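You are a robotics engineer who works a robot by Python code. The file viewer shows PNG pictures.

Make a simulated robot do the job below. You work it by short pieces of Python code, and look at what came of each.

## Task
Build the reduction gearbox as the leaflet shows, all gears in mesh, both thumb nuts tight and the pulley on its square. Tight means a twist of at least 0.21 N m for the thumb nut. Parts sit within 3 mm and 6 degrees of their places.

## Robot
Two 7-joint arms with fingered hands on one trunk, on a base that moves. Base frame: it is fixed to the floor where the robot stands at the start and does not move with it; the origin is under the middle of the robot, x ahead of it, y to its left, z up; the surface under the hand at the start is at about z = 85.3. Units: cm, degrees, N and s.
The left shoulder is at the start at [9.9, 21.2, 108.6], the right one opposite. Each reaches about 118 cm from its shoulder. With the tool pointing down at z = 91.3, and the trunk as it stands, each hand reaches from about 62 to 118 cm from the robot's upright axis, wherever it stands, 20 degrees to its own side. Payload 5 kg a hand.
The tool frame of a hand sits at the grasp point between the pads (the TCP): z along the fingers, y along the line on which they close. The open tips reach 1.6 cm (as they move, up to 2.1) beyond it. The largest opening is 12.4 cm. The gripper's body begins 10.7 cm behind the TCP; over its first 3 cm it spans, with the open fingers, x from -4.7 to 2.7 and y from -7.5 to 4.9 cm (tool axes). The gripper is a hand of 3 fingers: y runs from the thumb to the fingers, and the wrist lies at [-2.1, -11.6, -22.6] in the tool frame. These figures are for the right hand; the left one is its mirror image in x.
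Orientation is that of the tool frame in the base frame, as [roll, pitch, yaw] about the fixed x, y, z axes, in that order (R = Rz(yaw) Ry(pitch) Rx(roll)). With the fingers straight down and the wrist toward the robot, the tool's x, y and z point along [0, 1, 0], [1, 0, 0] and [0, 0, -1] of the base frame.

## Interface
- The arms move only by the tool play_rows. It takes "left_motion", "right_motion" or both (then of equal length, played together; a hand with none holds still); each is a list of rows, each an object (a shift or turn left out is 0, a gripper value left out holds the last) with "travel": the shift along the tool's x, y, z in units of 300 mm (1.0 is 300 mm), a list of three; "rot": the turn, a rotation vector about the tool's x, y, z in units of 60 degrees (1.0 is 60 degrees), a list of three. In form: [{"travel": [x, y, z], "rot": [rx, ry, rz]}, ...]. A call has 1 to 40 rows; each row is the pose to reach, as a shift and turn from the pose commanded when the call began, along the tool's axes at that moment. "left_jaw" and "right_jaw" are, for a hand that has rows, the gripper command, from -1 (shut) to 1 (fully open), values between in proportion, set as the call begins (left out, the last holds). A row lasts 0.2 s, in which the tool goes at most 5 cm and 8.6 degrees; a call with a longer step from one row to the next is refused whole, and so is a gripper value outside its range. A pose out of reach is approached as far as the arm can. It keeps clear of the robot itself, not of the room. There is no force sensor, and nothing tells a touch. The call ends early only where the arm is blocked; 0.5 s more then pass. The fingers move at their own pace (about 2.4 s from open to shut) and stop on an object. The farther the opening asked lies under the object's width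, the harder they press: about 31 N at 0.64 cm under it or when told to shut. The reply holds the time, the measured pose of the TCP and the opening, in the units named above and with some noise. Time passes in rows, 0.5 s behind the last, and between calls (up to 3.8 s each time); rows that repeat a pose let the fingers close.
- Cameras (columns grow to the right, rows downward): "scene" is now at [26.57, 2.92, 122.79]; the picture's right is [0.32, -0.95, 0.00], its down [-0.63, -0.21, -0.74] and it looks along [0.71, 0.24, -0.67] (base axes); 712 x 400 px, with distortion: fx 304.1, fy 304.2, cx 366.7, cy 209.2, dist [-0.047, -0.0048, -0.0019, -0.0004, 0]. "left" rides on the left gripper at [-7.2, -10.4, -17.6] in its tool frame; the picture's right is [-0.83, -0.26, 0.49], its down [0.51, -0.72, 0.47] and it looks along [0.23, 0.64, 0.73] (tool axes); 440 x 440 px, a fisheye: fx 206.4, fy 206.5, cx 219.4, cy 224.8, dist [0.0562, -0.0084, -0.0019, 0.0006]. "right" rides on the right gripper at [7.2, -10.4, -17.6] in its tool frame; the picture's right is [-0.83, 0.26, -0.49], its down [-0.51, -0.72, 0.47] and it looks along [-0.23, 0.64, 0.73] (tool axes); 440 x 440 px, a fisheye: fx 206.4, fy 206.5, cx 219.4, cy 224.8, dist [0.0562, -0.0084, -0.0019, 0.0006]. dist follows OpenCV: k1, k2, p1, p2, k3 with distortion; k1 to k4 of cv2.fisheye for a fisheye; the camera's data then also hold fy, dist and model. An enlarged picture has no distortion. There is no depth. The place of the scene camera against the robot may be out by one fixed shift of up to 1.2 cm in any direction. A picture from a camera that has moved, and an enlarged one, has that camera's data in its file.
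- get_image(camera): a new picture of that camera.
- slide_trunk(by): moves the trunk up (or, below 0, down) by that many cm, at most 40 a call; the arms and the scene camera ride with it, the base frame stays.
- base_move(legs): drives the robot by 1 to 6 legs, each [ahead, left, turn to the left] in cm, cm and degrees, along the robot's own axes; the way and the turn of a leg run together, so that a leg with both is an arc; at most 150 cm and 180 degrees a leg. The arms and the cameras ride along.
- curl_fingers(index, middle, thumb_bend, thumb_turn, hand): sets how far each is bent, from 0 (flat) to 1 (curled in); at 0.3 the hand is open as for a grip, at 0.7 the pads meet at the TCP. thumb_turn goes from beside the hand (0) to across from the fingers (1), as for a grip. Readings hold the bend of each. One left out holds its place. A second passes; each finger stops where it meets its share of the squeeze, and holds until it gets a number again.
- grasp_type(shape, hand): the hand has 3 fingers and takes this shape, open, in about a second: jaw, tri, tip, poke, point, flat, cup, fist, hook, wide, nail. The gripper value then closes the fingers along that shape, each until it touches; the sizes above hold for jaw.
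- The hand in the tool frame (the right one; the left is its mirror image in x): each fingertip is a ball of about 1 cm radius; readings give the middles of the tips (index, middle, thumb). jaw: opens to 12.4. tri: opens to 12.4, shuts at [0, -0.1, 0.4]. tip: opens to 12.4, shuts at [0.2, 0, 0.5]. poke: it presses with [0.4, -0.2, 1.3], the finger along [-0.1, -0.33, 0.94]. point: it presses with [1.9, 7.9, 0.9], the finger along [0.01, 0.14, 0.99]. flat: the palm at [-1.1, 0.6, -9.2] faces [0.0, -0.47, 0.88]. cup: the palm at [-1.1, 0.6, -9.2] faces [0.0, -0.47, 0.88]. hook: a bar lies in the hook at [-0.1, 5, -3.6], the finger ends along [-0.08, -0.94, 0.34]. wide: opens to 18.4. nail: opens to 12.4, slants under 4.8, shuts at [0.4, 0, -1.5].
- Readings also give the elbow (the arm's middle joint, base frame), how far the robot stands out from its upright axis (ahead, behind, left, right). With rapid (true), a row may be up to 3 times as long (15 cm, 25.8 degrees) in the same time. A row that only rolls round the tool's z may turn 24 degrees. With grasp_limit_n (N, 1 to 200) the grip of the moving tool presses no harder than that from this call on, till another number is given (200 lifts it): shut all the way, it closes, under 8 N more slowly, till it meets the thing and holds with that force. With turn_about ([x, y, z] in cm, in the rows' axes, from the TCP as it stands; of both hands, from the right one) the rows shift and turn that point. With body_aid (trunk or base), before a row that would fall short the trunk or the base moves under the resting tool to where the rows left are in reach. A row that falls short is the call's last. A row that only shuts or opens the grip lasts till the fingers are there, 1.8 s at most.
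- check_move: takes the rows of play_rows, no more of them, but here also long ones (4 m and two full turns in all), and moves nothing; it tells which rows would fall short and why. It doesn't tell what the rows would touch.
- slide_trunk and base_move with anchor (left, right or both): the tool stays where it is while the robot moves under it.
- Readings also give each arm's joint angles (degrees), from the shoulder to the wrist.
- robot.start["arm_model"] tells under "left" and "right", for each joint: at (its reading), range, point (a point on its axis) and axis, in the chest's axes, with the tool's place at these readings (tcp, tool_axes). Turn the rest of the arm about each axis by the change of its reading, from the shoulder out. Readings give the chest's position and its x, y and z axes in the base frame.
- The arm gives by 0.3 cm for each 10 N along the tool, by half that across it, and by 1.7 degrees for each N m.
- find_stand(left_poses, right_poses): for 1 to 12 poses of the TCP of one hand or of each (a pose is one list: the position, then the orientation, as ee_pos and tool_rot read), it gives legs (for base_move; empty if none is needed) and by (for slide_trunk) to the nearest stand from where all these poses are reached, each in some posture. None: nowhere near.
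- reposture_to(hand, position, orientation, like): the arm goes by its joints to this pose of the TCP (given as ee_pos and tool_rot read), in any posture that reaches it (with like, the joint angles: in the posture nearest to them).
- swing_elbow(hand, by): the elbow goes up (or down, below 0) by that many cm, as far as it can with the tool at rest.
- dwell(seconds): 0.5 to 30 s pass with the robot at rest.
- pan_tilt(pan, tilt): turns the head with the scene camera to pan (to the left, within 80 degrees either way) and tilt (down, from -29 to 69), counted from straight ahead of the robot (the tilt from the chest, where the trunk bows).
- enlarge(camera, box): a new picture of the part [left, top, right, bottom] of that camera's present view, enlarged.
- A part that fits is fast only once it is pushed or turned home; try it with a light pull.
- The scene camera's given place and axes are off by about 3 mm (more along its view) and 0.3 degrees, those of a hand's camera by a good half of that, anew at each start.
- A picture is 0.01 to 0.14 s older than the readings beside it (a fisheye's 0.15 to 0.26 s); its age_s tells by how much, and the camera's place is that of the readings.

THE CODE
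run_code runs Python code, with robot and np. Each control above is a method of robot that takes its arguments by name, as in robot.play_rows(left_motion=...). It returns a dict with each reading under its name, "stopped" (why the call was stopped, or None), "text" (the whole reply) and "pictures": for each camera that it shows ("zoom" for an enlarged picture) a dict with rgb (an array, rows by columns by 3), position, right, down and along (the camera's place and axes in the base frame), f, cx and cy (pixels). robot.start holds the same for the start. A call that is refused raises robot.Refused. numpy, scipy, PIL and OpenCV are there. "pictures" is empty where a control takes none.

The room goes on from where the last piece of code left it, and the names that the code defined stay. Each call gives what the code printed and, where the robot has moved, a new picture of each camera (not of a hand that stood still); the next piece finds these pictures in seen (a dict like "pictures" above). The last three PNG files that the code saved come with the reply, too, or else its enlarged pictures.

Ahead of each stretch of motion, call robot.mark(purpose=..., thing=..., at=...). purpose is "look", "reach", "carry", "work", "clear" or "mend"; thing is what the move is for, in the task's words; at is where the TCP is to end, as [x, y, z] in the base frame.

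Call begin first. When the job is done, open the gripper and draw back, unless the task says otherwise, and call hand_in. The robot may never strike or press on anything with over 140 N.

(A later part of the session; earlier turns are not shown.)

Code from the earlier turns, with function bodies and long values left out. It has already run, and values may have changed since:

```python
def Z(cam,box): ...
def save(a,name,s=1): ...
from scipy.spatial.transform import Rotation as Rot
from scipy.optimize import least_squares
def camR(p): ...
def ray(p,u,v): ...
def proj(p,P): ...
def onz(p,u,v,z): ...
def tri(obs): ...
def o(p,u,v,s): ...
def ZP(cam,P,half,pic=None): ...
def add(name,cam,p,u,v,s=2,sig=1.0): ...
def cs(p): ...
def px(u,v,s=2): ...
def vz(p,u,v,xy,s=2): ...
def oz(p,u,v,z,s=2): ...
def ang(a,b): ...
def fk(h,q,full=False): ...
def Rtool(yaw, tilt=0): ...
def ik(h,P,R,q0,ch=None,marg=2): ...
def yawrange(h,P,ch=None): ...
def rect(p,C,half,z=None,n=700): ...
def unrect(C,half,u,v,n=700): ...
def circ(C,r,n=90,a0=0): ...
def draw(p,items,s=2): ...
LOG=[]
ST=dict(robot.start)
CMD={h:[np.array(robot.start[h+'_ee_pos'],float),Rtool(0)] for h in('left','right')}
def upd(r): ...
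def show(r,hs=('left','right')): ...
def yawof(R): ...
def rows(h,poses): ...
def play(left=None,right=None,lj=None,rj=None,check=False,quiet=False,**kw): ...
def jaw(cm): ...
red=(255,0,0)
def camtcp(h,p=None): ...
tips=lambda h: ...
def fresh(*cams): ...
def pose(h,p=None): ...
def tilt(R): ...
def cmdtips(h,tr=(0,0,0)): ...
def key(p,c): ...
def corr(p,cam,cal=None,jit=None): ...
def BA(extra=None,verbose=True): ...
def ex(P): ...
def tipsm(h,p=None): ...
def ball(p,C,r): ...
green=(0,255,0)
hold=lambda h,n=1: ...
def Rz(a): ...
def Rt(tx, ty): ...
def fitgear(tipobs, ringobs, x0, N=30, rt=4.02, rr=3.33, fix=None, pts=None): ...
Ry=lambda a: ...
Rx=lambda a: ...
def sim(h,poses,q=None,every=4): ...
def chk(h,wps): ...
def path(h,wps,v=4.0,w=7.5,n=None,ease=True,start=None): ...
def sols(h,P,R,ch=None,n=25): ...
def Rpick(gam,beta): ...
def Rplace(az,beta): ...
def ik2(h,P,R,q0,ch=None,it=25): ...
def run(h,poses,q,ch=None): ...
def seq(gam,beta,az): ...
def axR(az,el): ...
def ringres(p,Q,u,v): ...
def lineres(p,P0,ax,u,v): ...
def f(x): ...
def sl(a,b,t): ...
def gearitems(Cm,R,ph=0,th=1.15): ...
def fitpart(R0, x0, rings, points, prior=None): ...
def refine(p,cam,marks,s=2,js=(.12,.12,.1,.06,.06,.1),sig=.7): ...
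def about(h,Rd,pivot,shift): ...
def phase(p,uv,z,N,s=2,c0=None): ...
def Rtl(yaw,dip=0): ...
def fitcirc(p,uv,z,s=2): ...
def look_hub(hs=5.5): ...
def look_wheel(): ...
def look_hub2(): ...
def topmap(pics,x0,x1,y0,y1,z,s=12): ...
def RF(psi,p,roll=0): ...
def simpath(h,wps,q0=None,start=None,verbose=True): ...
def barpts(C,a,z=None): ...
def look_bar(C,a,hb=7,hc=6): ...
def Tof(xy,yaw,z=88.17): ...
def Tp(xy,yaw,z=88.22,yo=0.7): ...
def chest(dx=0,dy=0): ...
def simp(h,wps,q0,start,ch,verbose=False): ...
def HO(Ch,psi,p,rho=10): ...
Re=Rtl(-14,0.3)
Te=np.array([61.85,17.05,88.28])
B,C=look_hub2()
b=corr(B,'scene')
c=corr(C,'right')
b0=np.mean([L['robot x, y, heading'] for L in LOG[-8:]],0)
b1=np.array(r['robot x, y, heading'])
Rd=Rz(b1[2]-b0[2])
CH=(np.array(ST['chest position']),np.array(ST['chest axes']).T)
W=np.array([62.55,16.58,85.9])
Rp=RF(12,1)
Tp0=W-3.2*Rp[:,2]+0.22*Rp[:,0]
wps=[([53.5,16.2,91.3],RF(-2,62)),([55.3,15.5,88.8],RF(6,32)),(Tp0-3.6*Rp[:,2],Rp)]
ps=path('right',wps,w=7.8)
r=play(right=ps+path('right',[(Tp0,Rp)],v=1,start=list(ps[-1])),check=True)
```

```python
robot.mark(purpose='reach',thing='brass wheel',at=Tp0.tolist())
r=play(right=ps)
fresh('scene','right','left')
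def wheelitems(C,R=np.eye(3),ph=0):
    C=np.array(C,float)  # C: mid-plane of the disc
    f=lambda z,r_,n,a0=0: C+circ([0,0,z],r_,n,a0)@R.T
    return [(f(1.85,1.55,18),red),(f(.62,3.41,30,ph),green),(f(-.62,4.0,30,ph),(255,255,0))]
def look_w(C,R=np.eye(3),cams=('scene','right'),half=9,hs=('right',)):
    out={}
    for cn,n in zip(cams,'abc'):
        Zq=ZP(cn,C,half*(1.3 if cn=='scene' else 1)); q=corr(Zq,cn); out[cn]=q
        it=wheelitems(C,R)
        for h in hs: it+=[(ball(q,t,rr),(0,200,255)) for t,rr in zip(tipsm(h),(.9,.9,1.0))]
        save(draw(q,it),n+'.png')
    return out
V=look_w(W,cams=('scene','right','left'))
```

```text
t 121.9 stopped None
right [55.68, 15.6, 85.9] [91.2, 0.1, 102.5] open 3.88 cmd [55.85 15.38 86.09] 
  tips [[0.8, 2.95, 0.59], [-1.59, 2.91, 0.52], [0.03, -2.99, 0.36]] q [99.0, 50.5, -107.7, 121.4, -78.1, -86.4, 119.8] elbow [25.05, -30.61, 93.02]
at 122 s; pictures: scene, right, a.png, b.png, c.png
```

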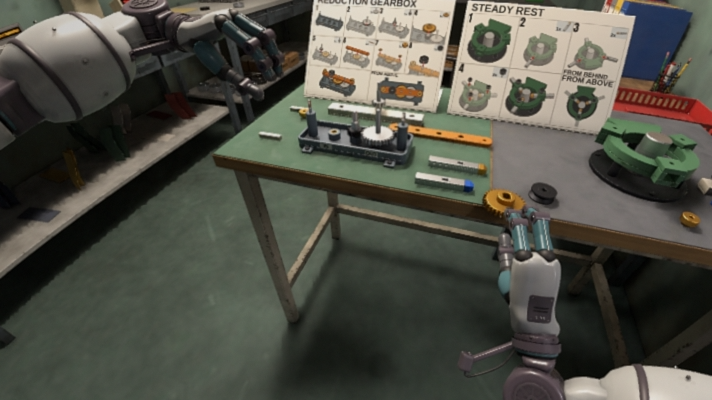

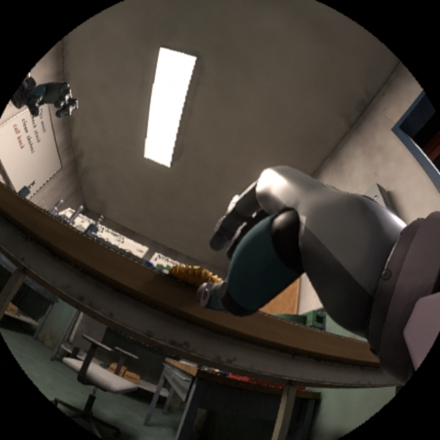

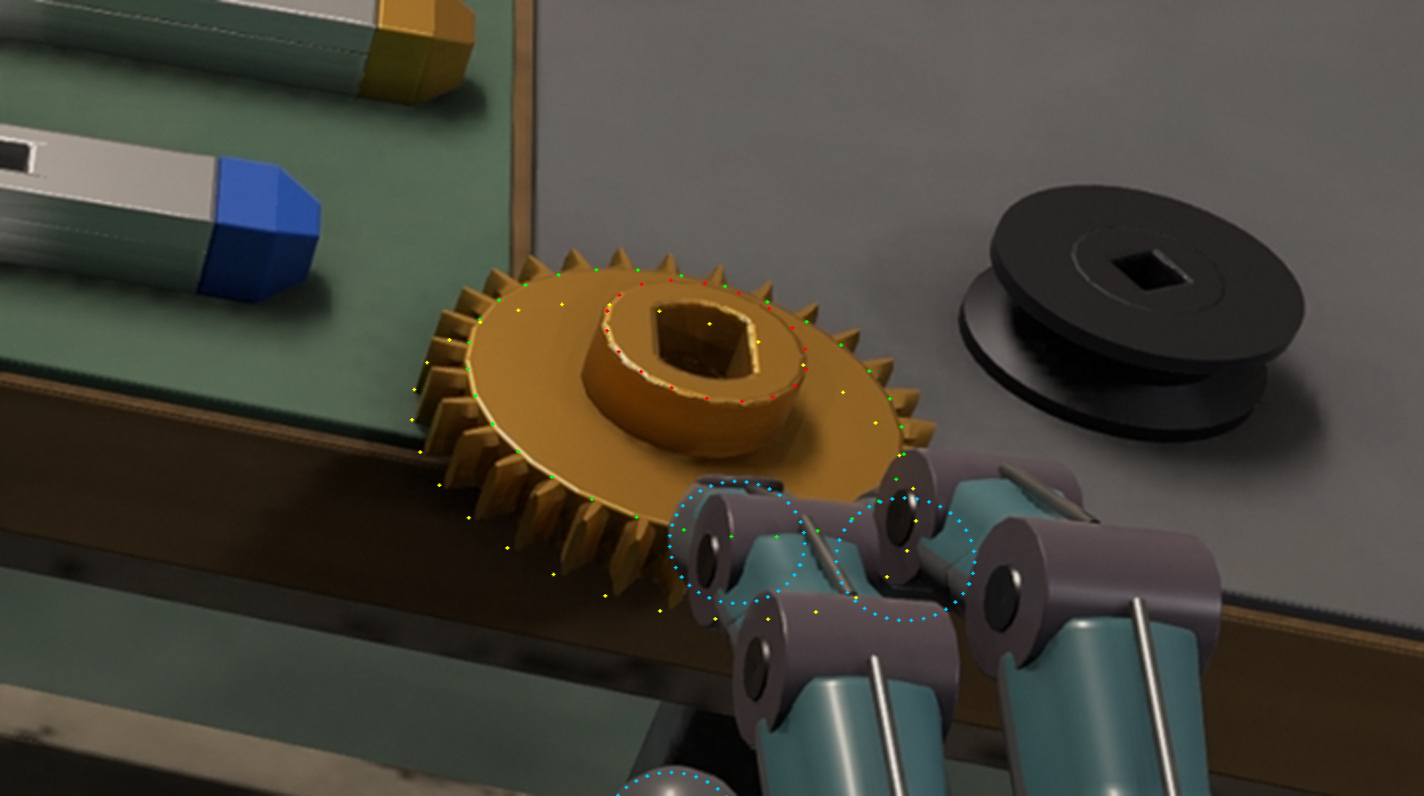

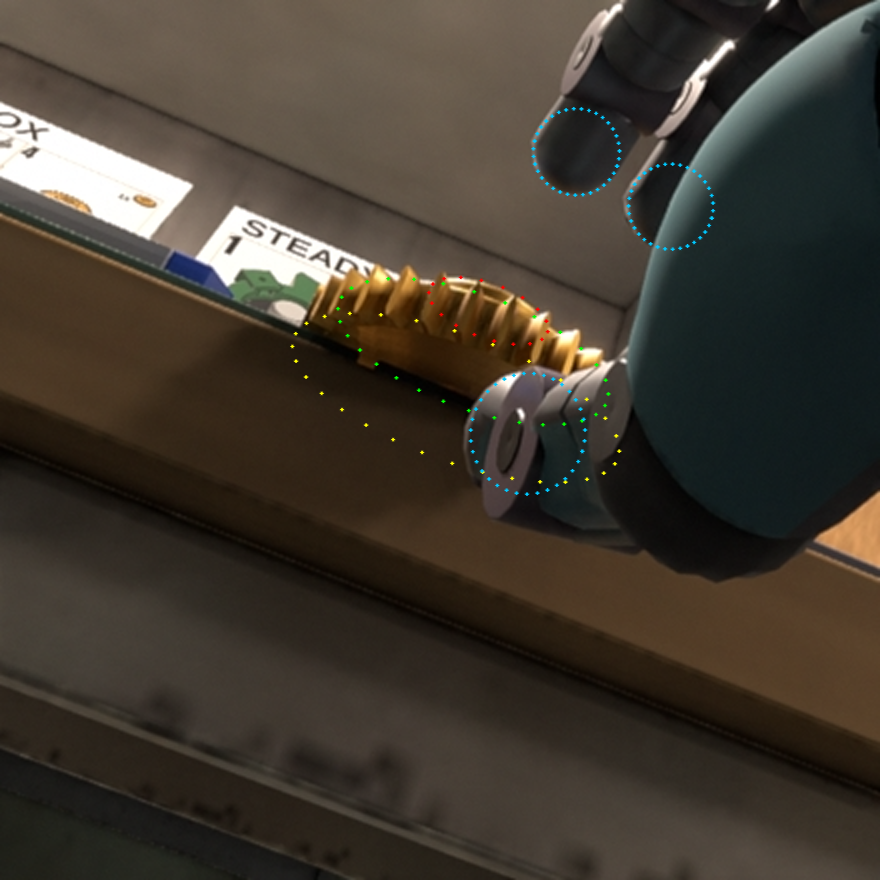

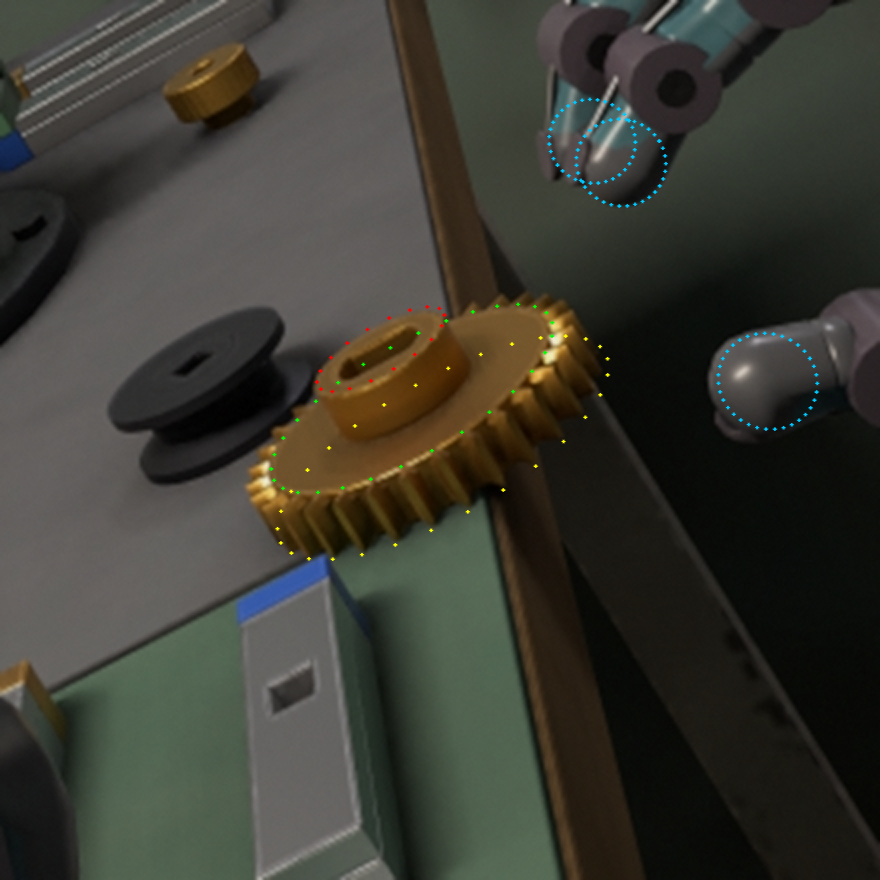

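```python
Tp1=np.array([59.55,15.95,86.17])
r=play(right=path('right',[(Tp1,Rp)],v=1.0))
fresh('scene','right','left')
V=look_w(W,cams=('scene','right','left'),half=6); print(pose('right')[0],tipsm('right'))
```

```text
t 123.4 stopped None
right [59.61, 16.22, 86.07] [91.1, 0.1, 102.3] open 3.88 cmd [59.55 15.95 86.17] 
  tips [[0.8, 2.95, 0.59], [-1.59, 2.91, 0.52], [0.03, -2.99, 0.36]] q [100.6, 48.5, -106.3, 117.2, -75.8, -84.5, 121.9] elbow [26.02, -29.75, 93.11]
[59.54 16.25 86.1 ] [[59.99 17.17 89.04]
 [60.44 14.83 89.  ]
 [59.83 16.35 83.11]]
at 123 s; pictures: scene, right, a.png, b.png, c.png
```

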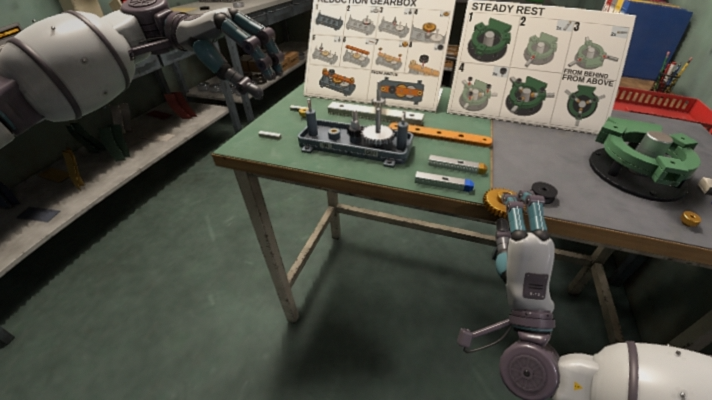

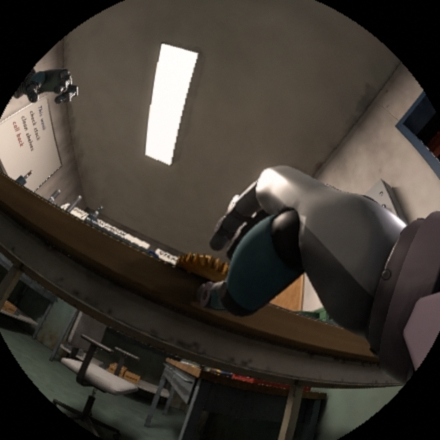

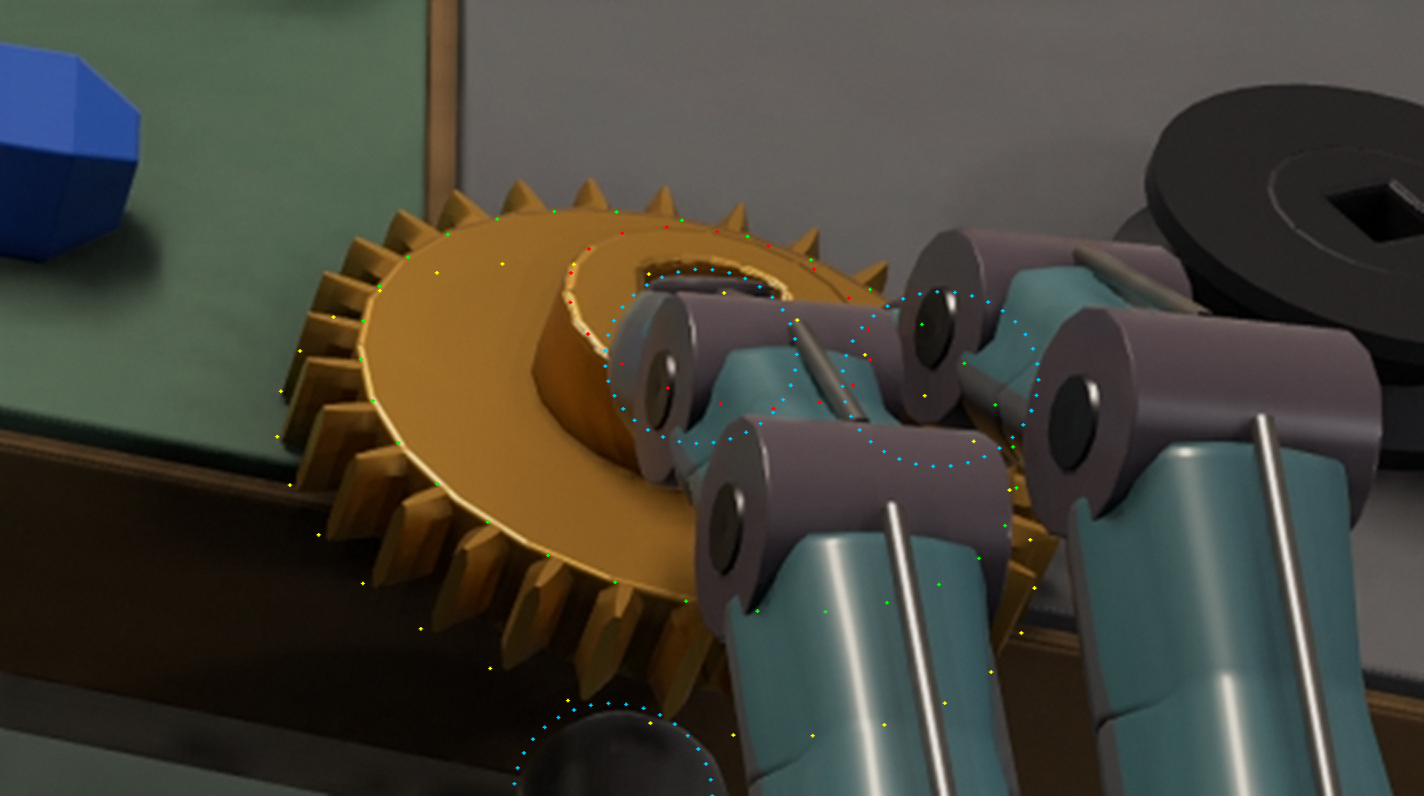

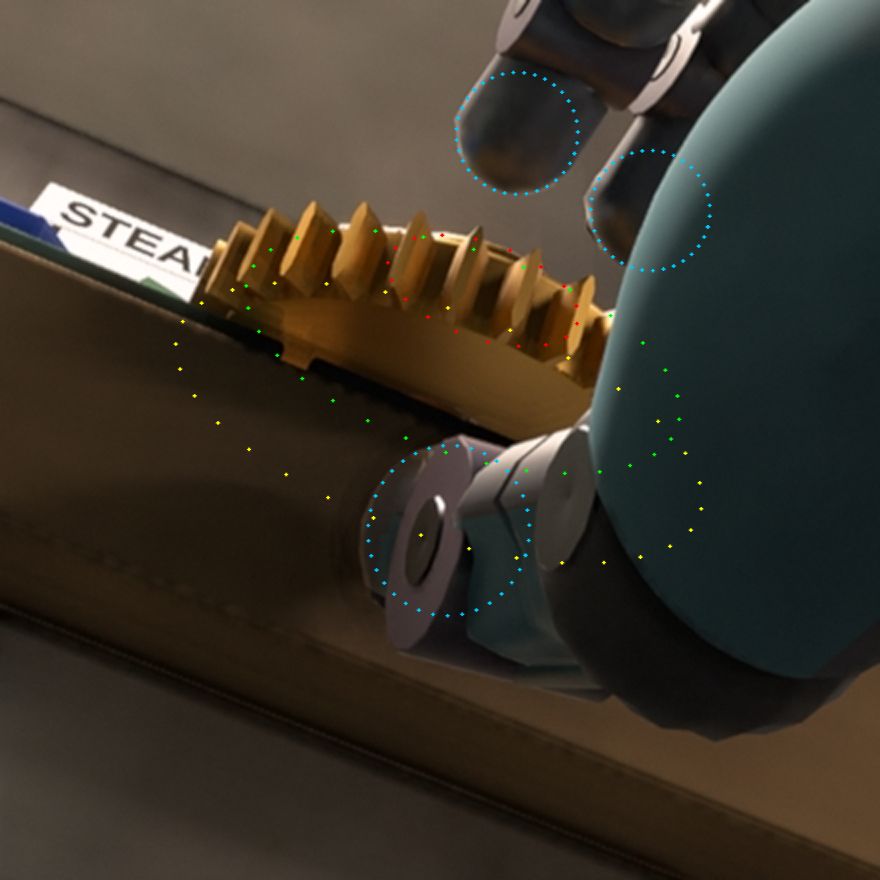

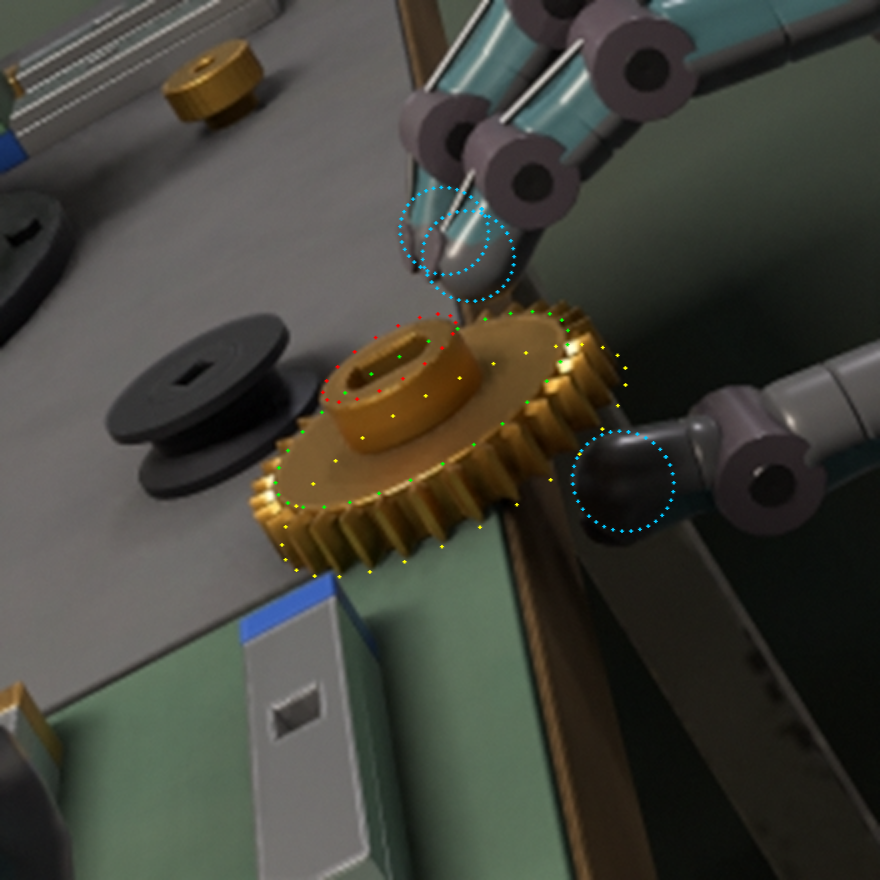

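```python
Tp2=Tp1+[-0.25,-0.03,-0.05]
r=play(right=path('right',[(Tp2,Rp)],n=2)+[(Tp2,Rp)]*6,rj=-1,grasp_limit_n=28)
print(ST['right_bend'])
fresh('scene','right','left')
V=look_w(W,cams=('scene','right','left'),half=6); print(pose('right')[0],tipsm('right'))
```

```text
t 125.5 stopped None
right [59.44, 16.15, 86.12] [91.0, 0.1, 102.5] open 0.48 cmd [59.3  15.92 86.12] 
  tips [[0.7, 1.1, 0.52], [-1.57, 1.2, 0.51], [0.02, -1.47, 0.29]] q [100.4, 48.7, -106.3, 117.4, -76.0, -84.6, 121.8] elbow [26.26, -29.47, 92.59]
[0.69, 0.69, 0.68, 1.0]
[59.26 16.14 86.05] [[59.64 16.94 87.14]
 [60.12 14.72 87.24]
 [59.52 16.21 84.57]]
at 125 s; pictures: scene, right, a.png, b.png, c.png
```

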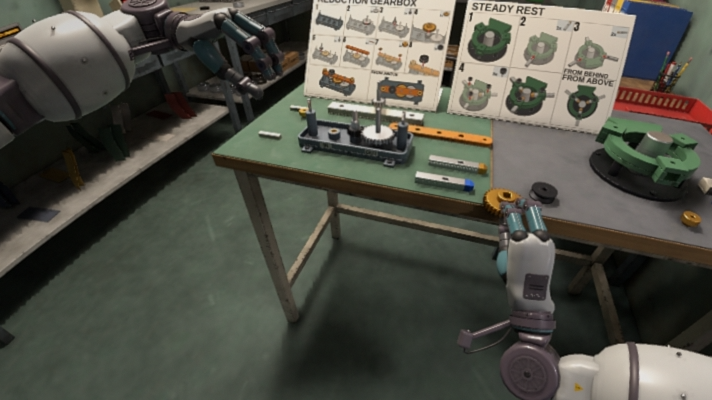

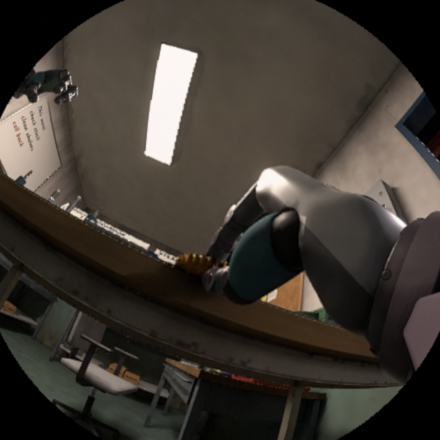

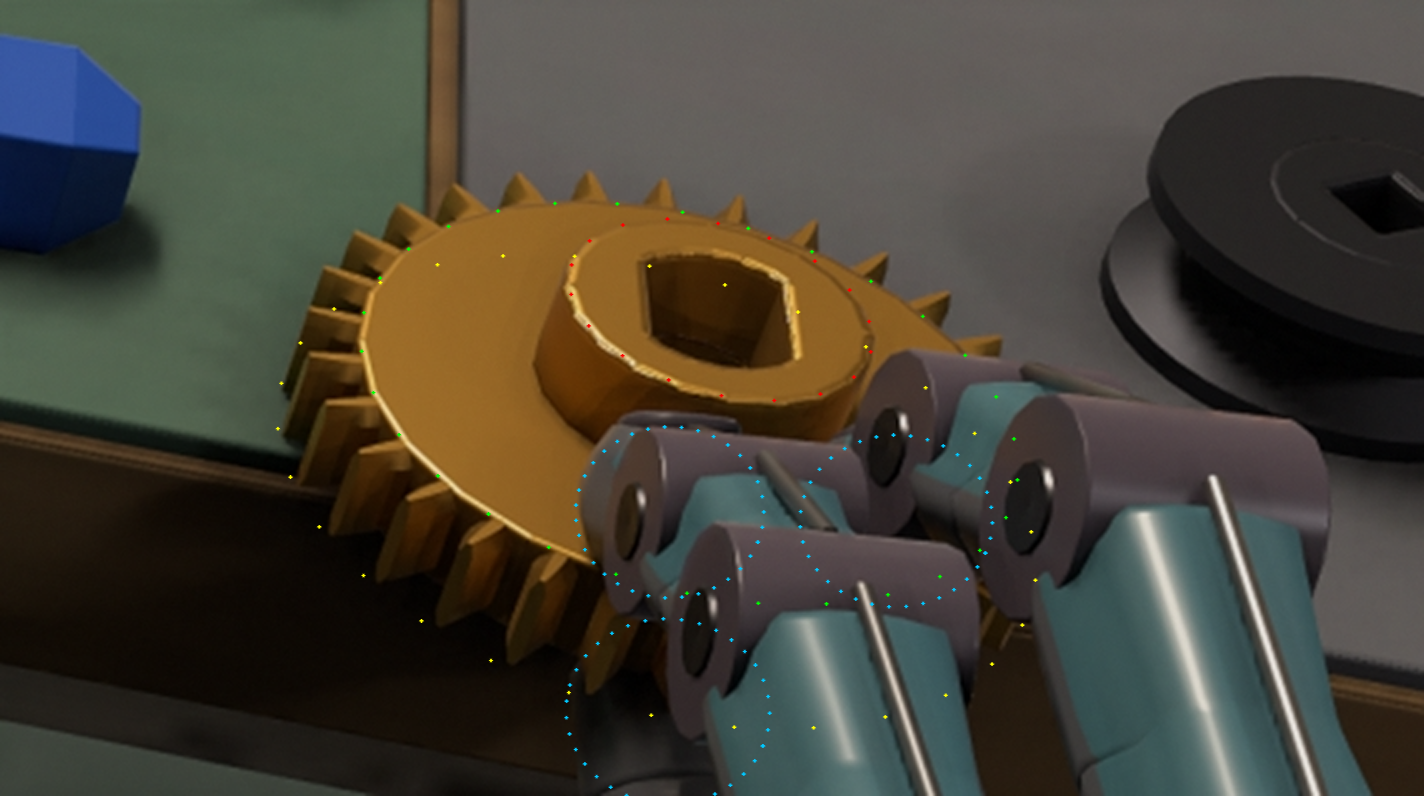

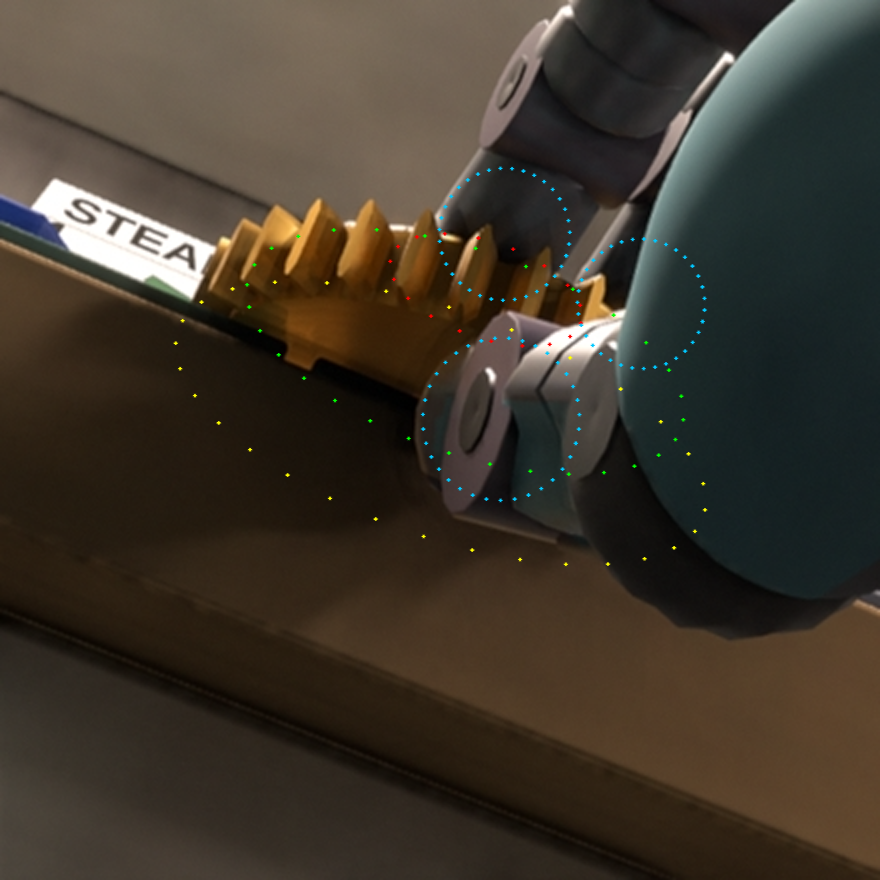

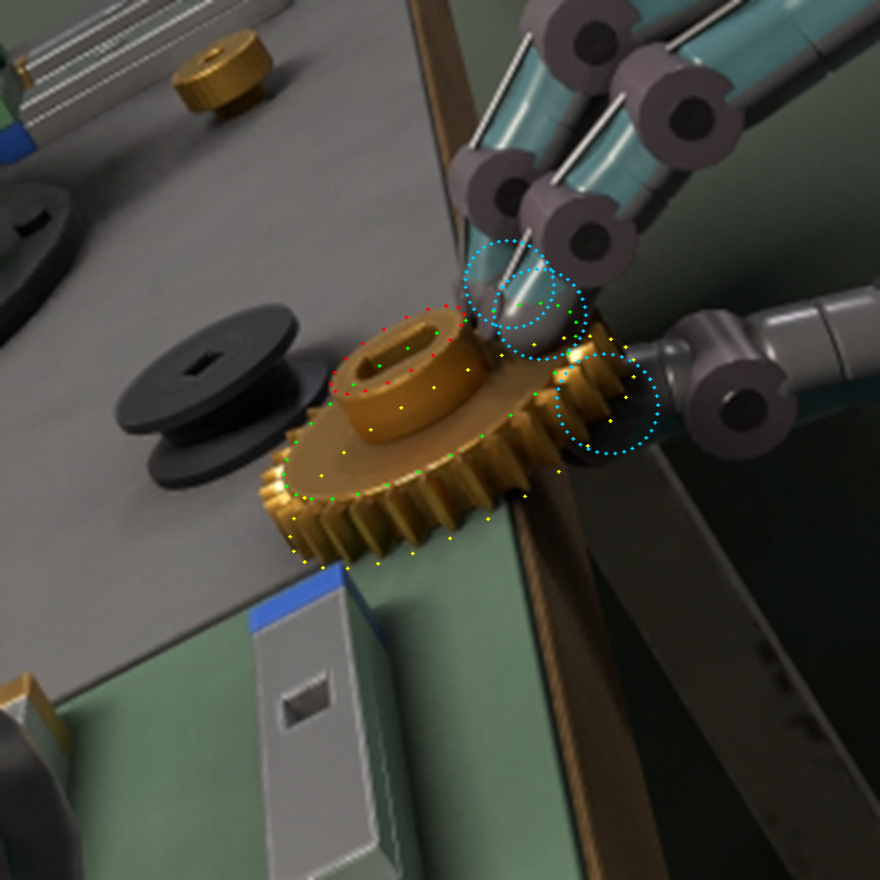

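```python
Tp3=Tp2+[0.1,0,2.6]
robot.mark(purpose='carry',thing='brass wheel',at=Tp3.tolist())
r=play(right=path('right',[(Tp3,Rp)],v=.55))
fresh('scene','right','left')
V=look_w(W+[0.1,0,2.1],Rz(12)@Ry(8)@Rz(-12),cams=('scene','right','left'),half=6); print(pose('right')[0],tipsm('right'))
```

```text
t 127.4 stopped None
right [59.56, 16.09, 88.56] [90.9, -0.1, 102.5] open 0.42 cmd [59.4  15.92 88.72] 
  tips [[0.7, 1.1, 0.52], [-1.51, 1.03, 0.48], [-0.06, -1.45, 0.39]] q [102.2, 49.5, -105.4, 119.8, -74.0, -83.5, 120.4] elbow [26.25, -30.36, 94.07]
[59.43 16.29 88.54] [[59.8  17.08 89.63]
 [60.24 14.92 89.56]
 [59.8  16.31 87.08]]
at 127 s; pictures: scene, right, a.png, b.png, c.png
```

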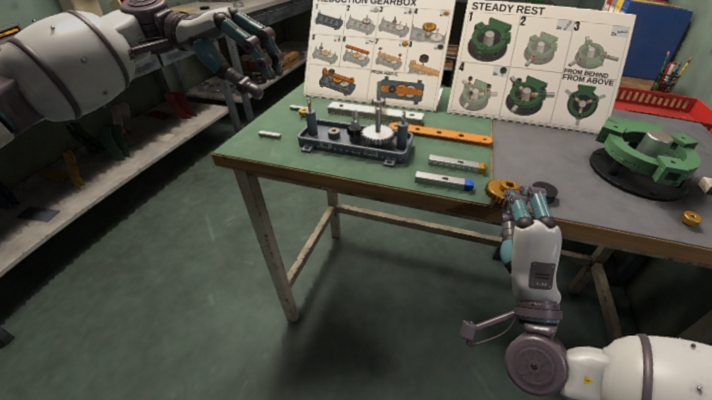

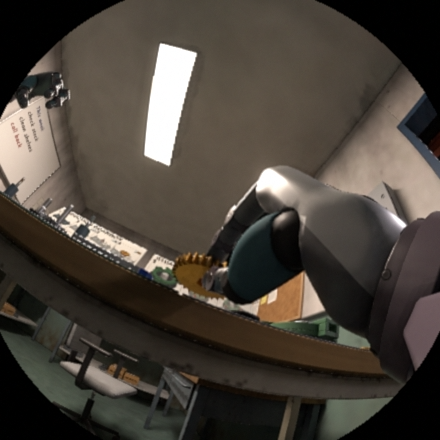

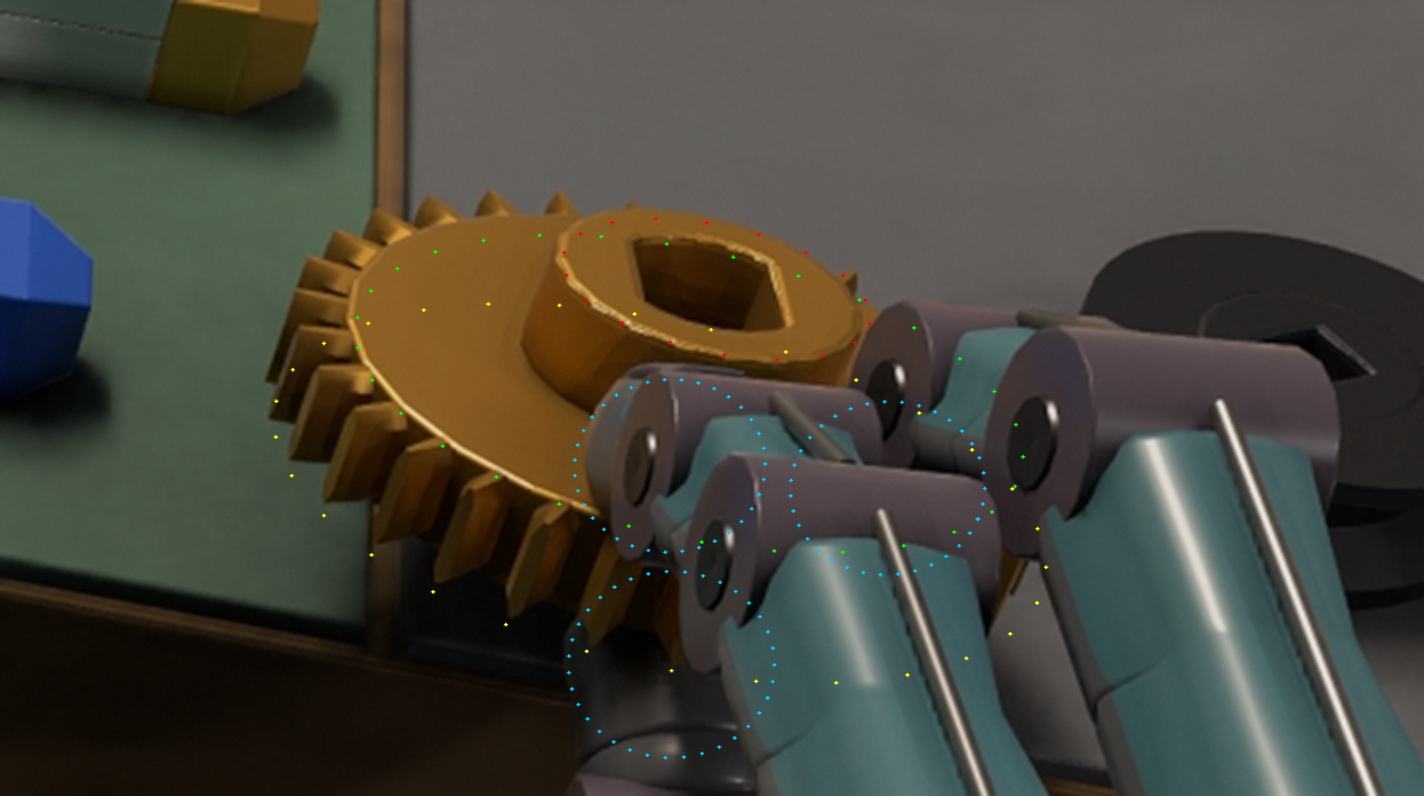

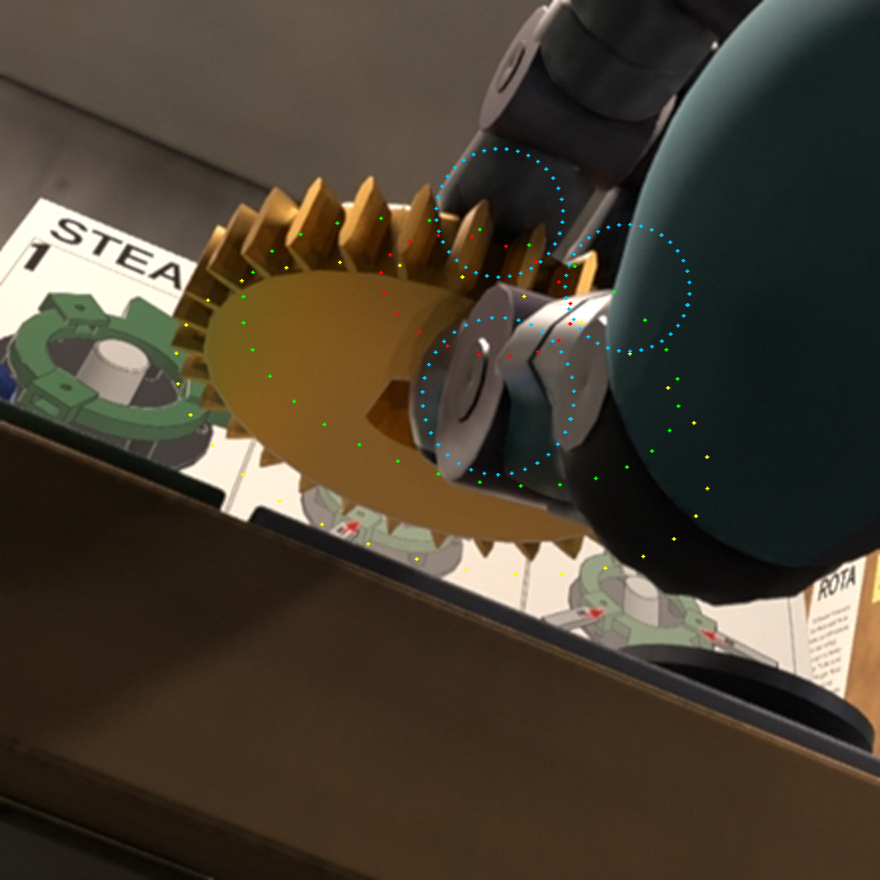

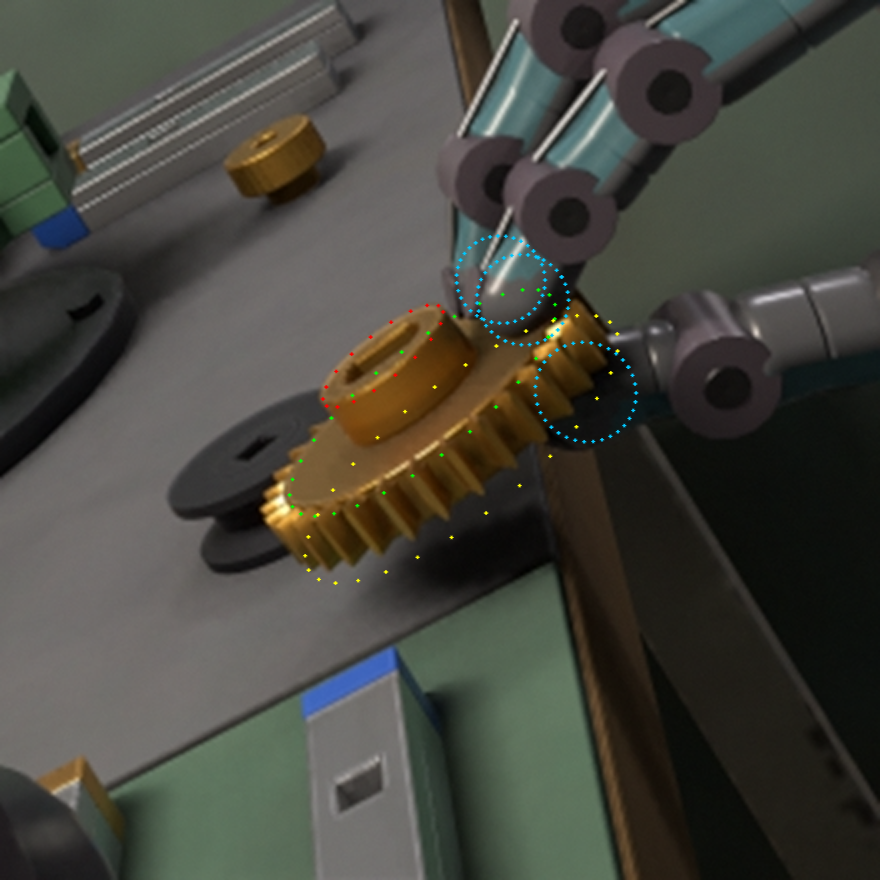

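```python
def fitrings(obs,C0,a0=(0,0,1),s=2,ph=None):
    # obs: (pic, z, r, [(u,v)..]); returns centre, axis
    a0=np.array(a0,float); e1=np.cross(a0,[1,0,0] if abs(a0[0])<.9 else [0,1,0]); e1/=np.linalg.norm(e1); e2=np.cross(a0,e1)
    th=np.radians(np.arange(0,360,1.))
    def geo(x):
        a=a0+x[3]*e1+x[4]*e2; a/=np.linalg.norm(a); u=np.cross(a,e2); u/=np.linalg.norm(u); return x[:3],a,u,np.cross(a,u)
    def f(x):
        C_,a,u,v=geo(x); out=[]
        for p,z,r_,uv in obs:
            P=C_+z*a+r_*(np.outer(np.cos(th),u)+np.outer(np.sin(th),v)); q=proj(p,P); sc=np.linalg.norm(C_-p['position'])/p['f']
            T=np.roll(q,-1,0)-np.roll(q,1,0); T/=np.linalg.norm(T,axis=1)[:,None]
            for pt in uv:
                d=np.array(px(*pt,s))-q; k=np.argmin((d**2).sum(1)); out.append((d[k,0]*T[k,1]-d[k,1]*T[k,0])*sc)
        return np.array(out)
    r=least_squares(f,np.r_[C0,0,0],diff_step=None,x_scale=[1,1,1,.2,.2],loss='soft_l1',f_scale=.05)
    C_,a,u,v=geo(r.x); print('C',C_,'axis',np.round(a,3),'tilt',round(np.degrees(np.arccos(a[2])),1),'rms',round(float(np.sqrt((r.fun**2).mean())),3)); return C_,a
def Rax(a):
    a=np.array(a,float); v=np.cross([0,0,1],a); n=np.linalg.norm(v)
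    return np.eye(3) if n<1e-9 else Rot.from_rotvec(v/n*np.arctan2(n,a[2])).as_matrix()
obs=[(V['scene'],.62,3.41,[(353,310),(365,272),(410,235),(480,216),(362,355),(400,405),(460,455),(530,490),(595,510)]),
(V['scene'],1.85,1.55,[(560,250),(580,222),(640,208),(720,215),(800,247),(850,290),(860,325),(830,355),(770,360),(700,350),(620,315),(575,285)]),
(V['right'],-.62,3.41,[(205,350),(215,310),(260,280),(330,270),(400,277),(222,400),(262,445),(330,490),(410,522),(490,540),(570,538)]),
(V['left'],.62,3.41,[(290,500),(320,510),(380,485),(430,450),(480,415),(530,370)]),
(V['left'],1.85,1.55,[(322,395),(340,360),(390,320),(430,305),(447,320),(420,355),(370,395),(335,410)])]
Cw,aw=fitrings(obs,W+[0,0,2.1])
pa=(np.array(ST['right_ee_pos'])+pose('right')[0])/2; Ra=pose('right')[1]
print('in tool',Ra.T@(Cw-pa),Ra.T@aw, 'in cmd',Rp.T@(Cw-Tp3),Rp.T@aw)
cw_t=Rp.T@(Cw-Tp3); aw_t=Rp.T@aw
```

```text
C [62.58 16.78 88.13] axis [ 0.11 -0.01  0.99] tilt 6.4 rms 0.074
in tool [-0.09 -0.37  3.14] [-0.03  1.    0.09] in cmd [ 0.18 -0.54  3.3 ] [-0.04  1.    0.09]
at 127 s; pictures: none, as the robot has not moved
```

```python
slot_t=Rp.T@np.array([np.cos(np.radians(3)),np.sin(np.radians(3)),0])
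def leftgrip(Cw,a,slot,rel=66,depth=0.35):
    s_=slot-a*np.dot(slot,a); s_/=np.linalg.norm(s_)
    yL=Rot.from_rotvec(-np.radians(rel)*a).apply(s_); zL=-a; R=np.stack([np.cross(yL,zL),yL,zL],1)
    return Cw-R@np.array([0.3,-0.1,depth]),R
RR=RF(48,20); Ch=np.array([66.5,41,100]); TR=Ch-RR@cw_t
aH=RR@aw_t; aH/=np.linalg.norm(aH)
TL,RLh=leftgrip(Ch,aH,RR@slot_t); print(TR,TL,RLh)
pr=path('right',[([60.2,17.5,93.5],RF(15,2)),([62.5,28,99.5],RF(32,11)),(TR,RR)],v=[1.8,2.2,2.0],w=5)
pl=path('left',[((CMD['left'][0]+TL+7*aH)/2+[0,0,1.5],sl(CMD['left'][1],RLh,.55)),(TL+6*aH,RLh)],v=3,w=7,n=len(pr)+2)
print(len(pr),len(pl))
r=play(left=pl+path('left',[(TL,RLh)],v=1.5,start=list(pl[-1])),right=pr,check=True)
q2,_,_=simp('left',[(TL+6*aH,RLh),(TL,RLh),([70,47,102],Rtool(-10)),([74.3,50.9,100],Rtool(4)),([74.3,50.9,91],Rtool(4))],ST['left_joint angles'],CMD['left'],CH,True)
```

```text
[ 64.68  38.71 101.63] [ 66.58  40.81 100.42] [[ 0.39  0.87 -0.31]
 [ 0.83 -0.48 -0.29]
 [-0.4  -0.14 -0.9 ]]
16 18
24 every row is in reach
left fingertips at the last pose, as now bent (base frame): [[68.3, 38.9, 100.0], [69.2, 41.0, 99.0], [63.9, 42.4, 100.6]]
right fingertips at the last pose, as now bent (base frame): [[64.5, 40.1, 102.4], [66.2, 38.6, 102.4], [64.4, 38.9, 100.0]]
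   [ 68.4  42.6 105.9] err 0.02 marg 1.9 q [-29. 133.  74.  84. 124. -63.  12.] elbow [ 28.  79. 123.] wrist [ 66.  56. 127.]
   [ 66.6  40.8 100.4] err 0.0 marg 14.9 q [-32. 131.  74.  90. 120. -58.  15.] elbow [ 28.  80. 120.] wrist [ 64.  55. 122.]
   [ 70  47 102] err 0.0 marg 15.8 q [-22. 131.  66.  99.  86. -58.  43.] elbow [ 26.  80. 125.] wrist [ 59.  51. 125.]
   [ 74.3  50.9 100. ] err 0.0 marg 13.8 q [-25. 133.  65.  93.  80. -62.  54.] elbow [ 27.  79. 124.] wrist [ 63.  52. 123.]
   [74.3 50.9 91. ] err 0.0 marg 14.3 q [-32. 132.  64.  96.  72. -57.  59.] elbow [ 28.  80. 120.] wrist [ 63.  52. 114.]
at 127 s; pictures: scene
```

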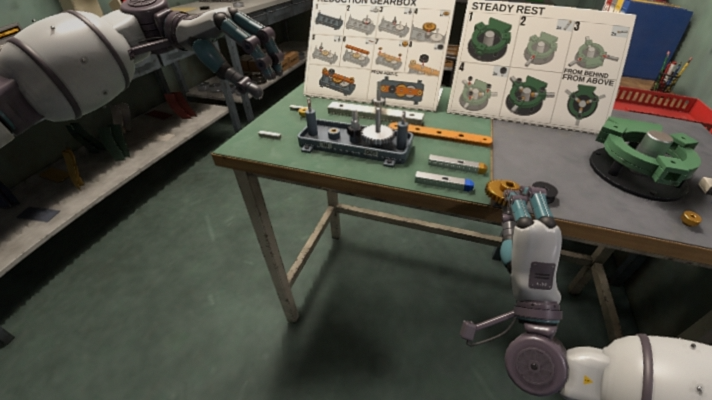

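```python
robot.mark(purpose='carry',thing='brass wheel',at=TR.tolist())
r=play(left=pl,right=pr,lj=jaw(10.3))
fresh('scene','right','left')
V=look_w(Ch,Rax(aH),cams=('scene','right','left'),half=7.5,hs=('left','right'))
```

```text
t 132.1 stopped None
left [68.27, 42.85, 105.87] [-171.1, 23.6, 64.5] open 10.56 cmd [ 68.44  42.55 105.85] 
  tips [[-0.77, 6.02, 0.54], [1.6, 6.03, 0.6], [0.01, -6.08, 0.42]] q [-30.2, 132.4, 76.2, 84.0, 122.6, -63.6, 12.6] elbow [28.49, 79.31, 121.89]
right [64.67, 38.98, 101.47] [109.9, 0.3, 138.1] open 0.43 cmd [ 64.68  38.71 101.63] 
  tips [[0.91, 1.14, 0.56], [-1.75, 1.19, 0.58], [0.01, -1.47, 0.34]] q [124.0, 37.7, -100.6, 113.5, -50.5, -38.9, 132.1] elbow [35.72, -22.55, 106.86]
at 132 s; pictures: scene, right, left, a.png, b.png, c.png
```

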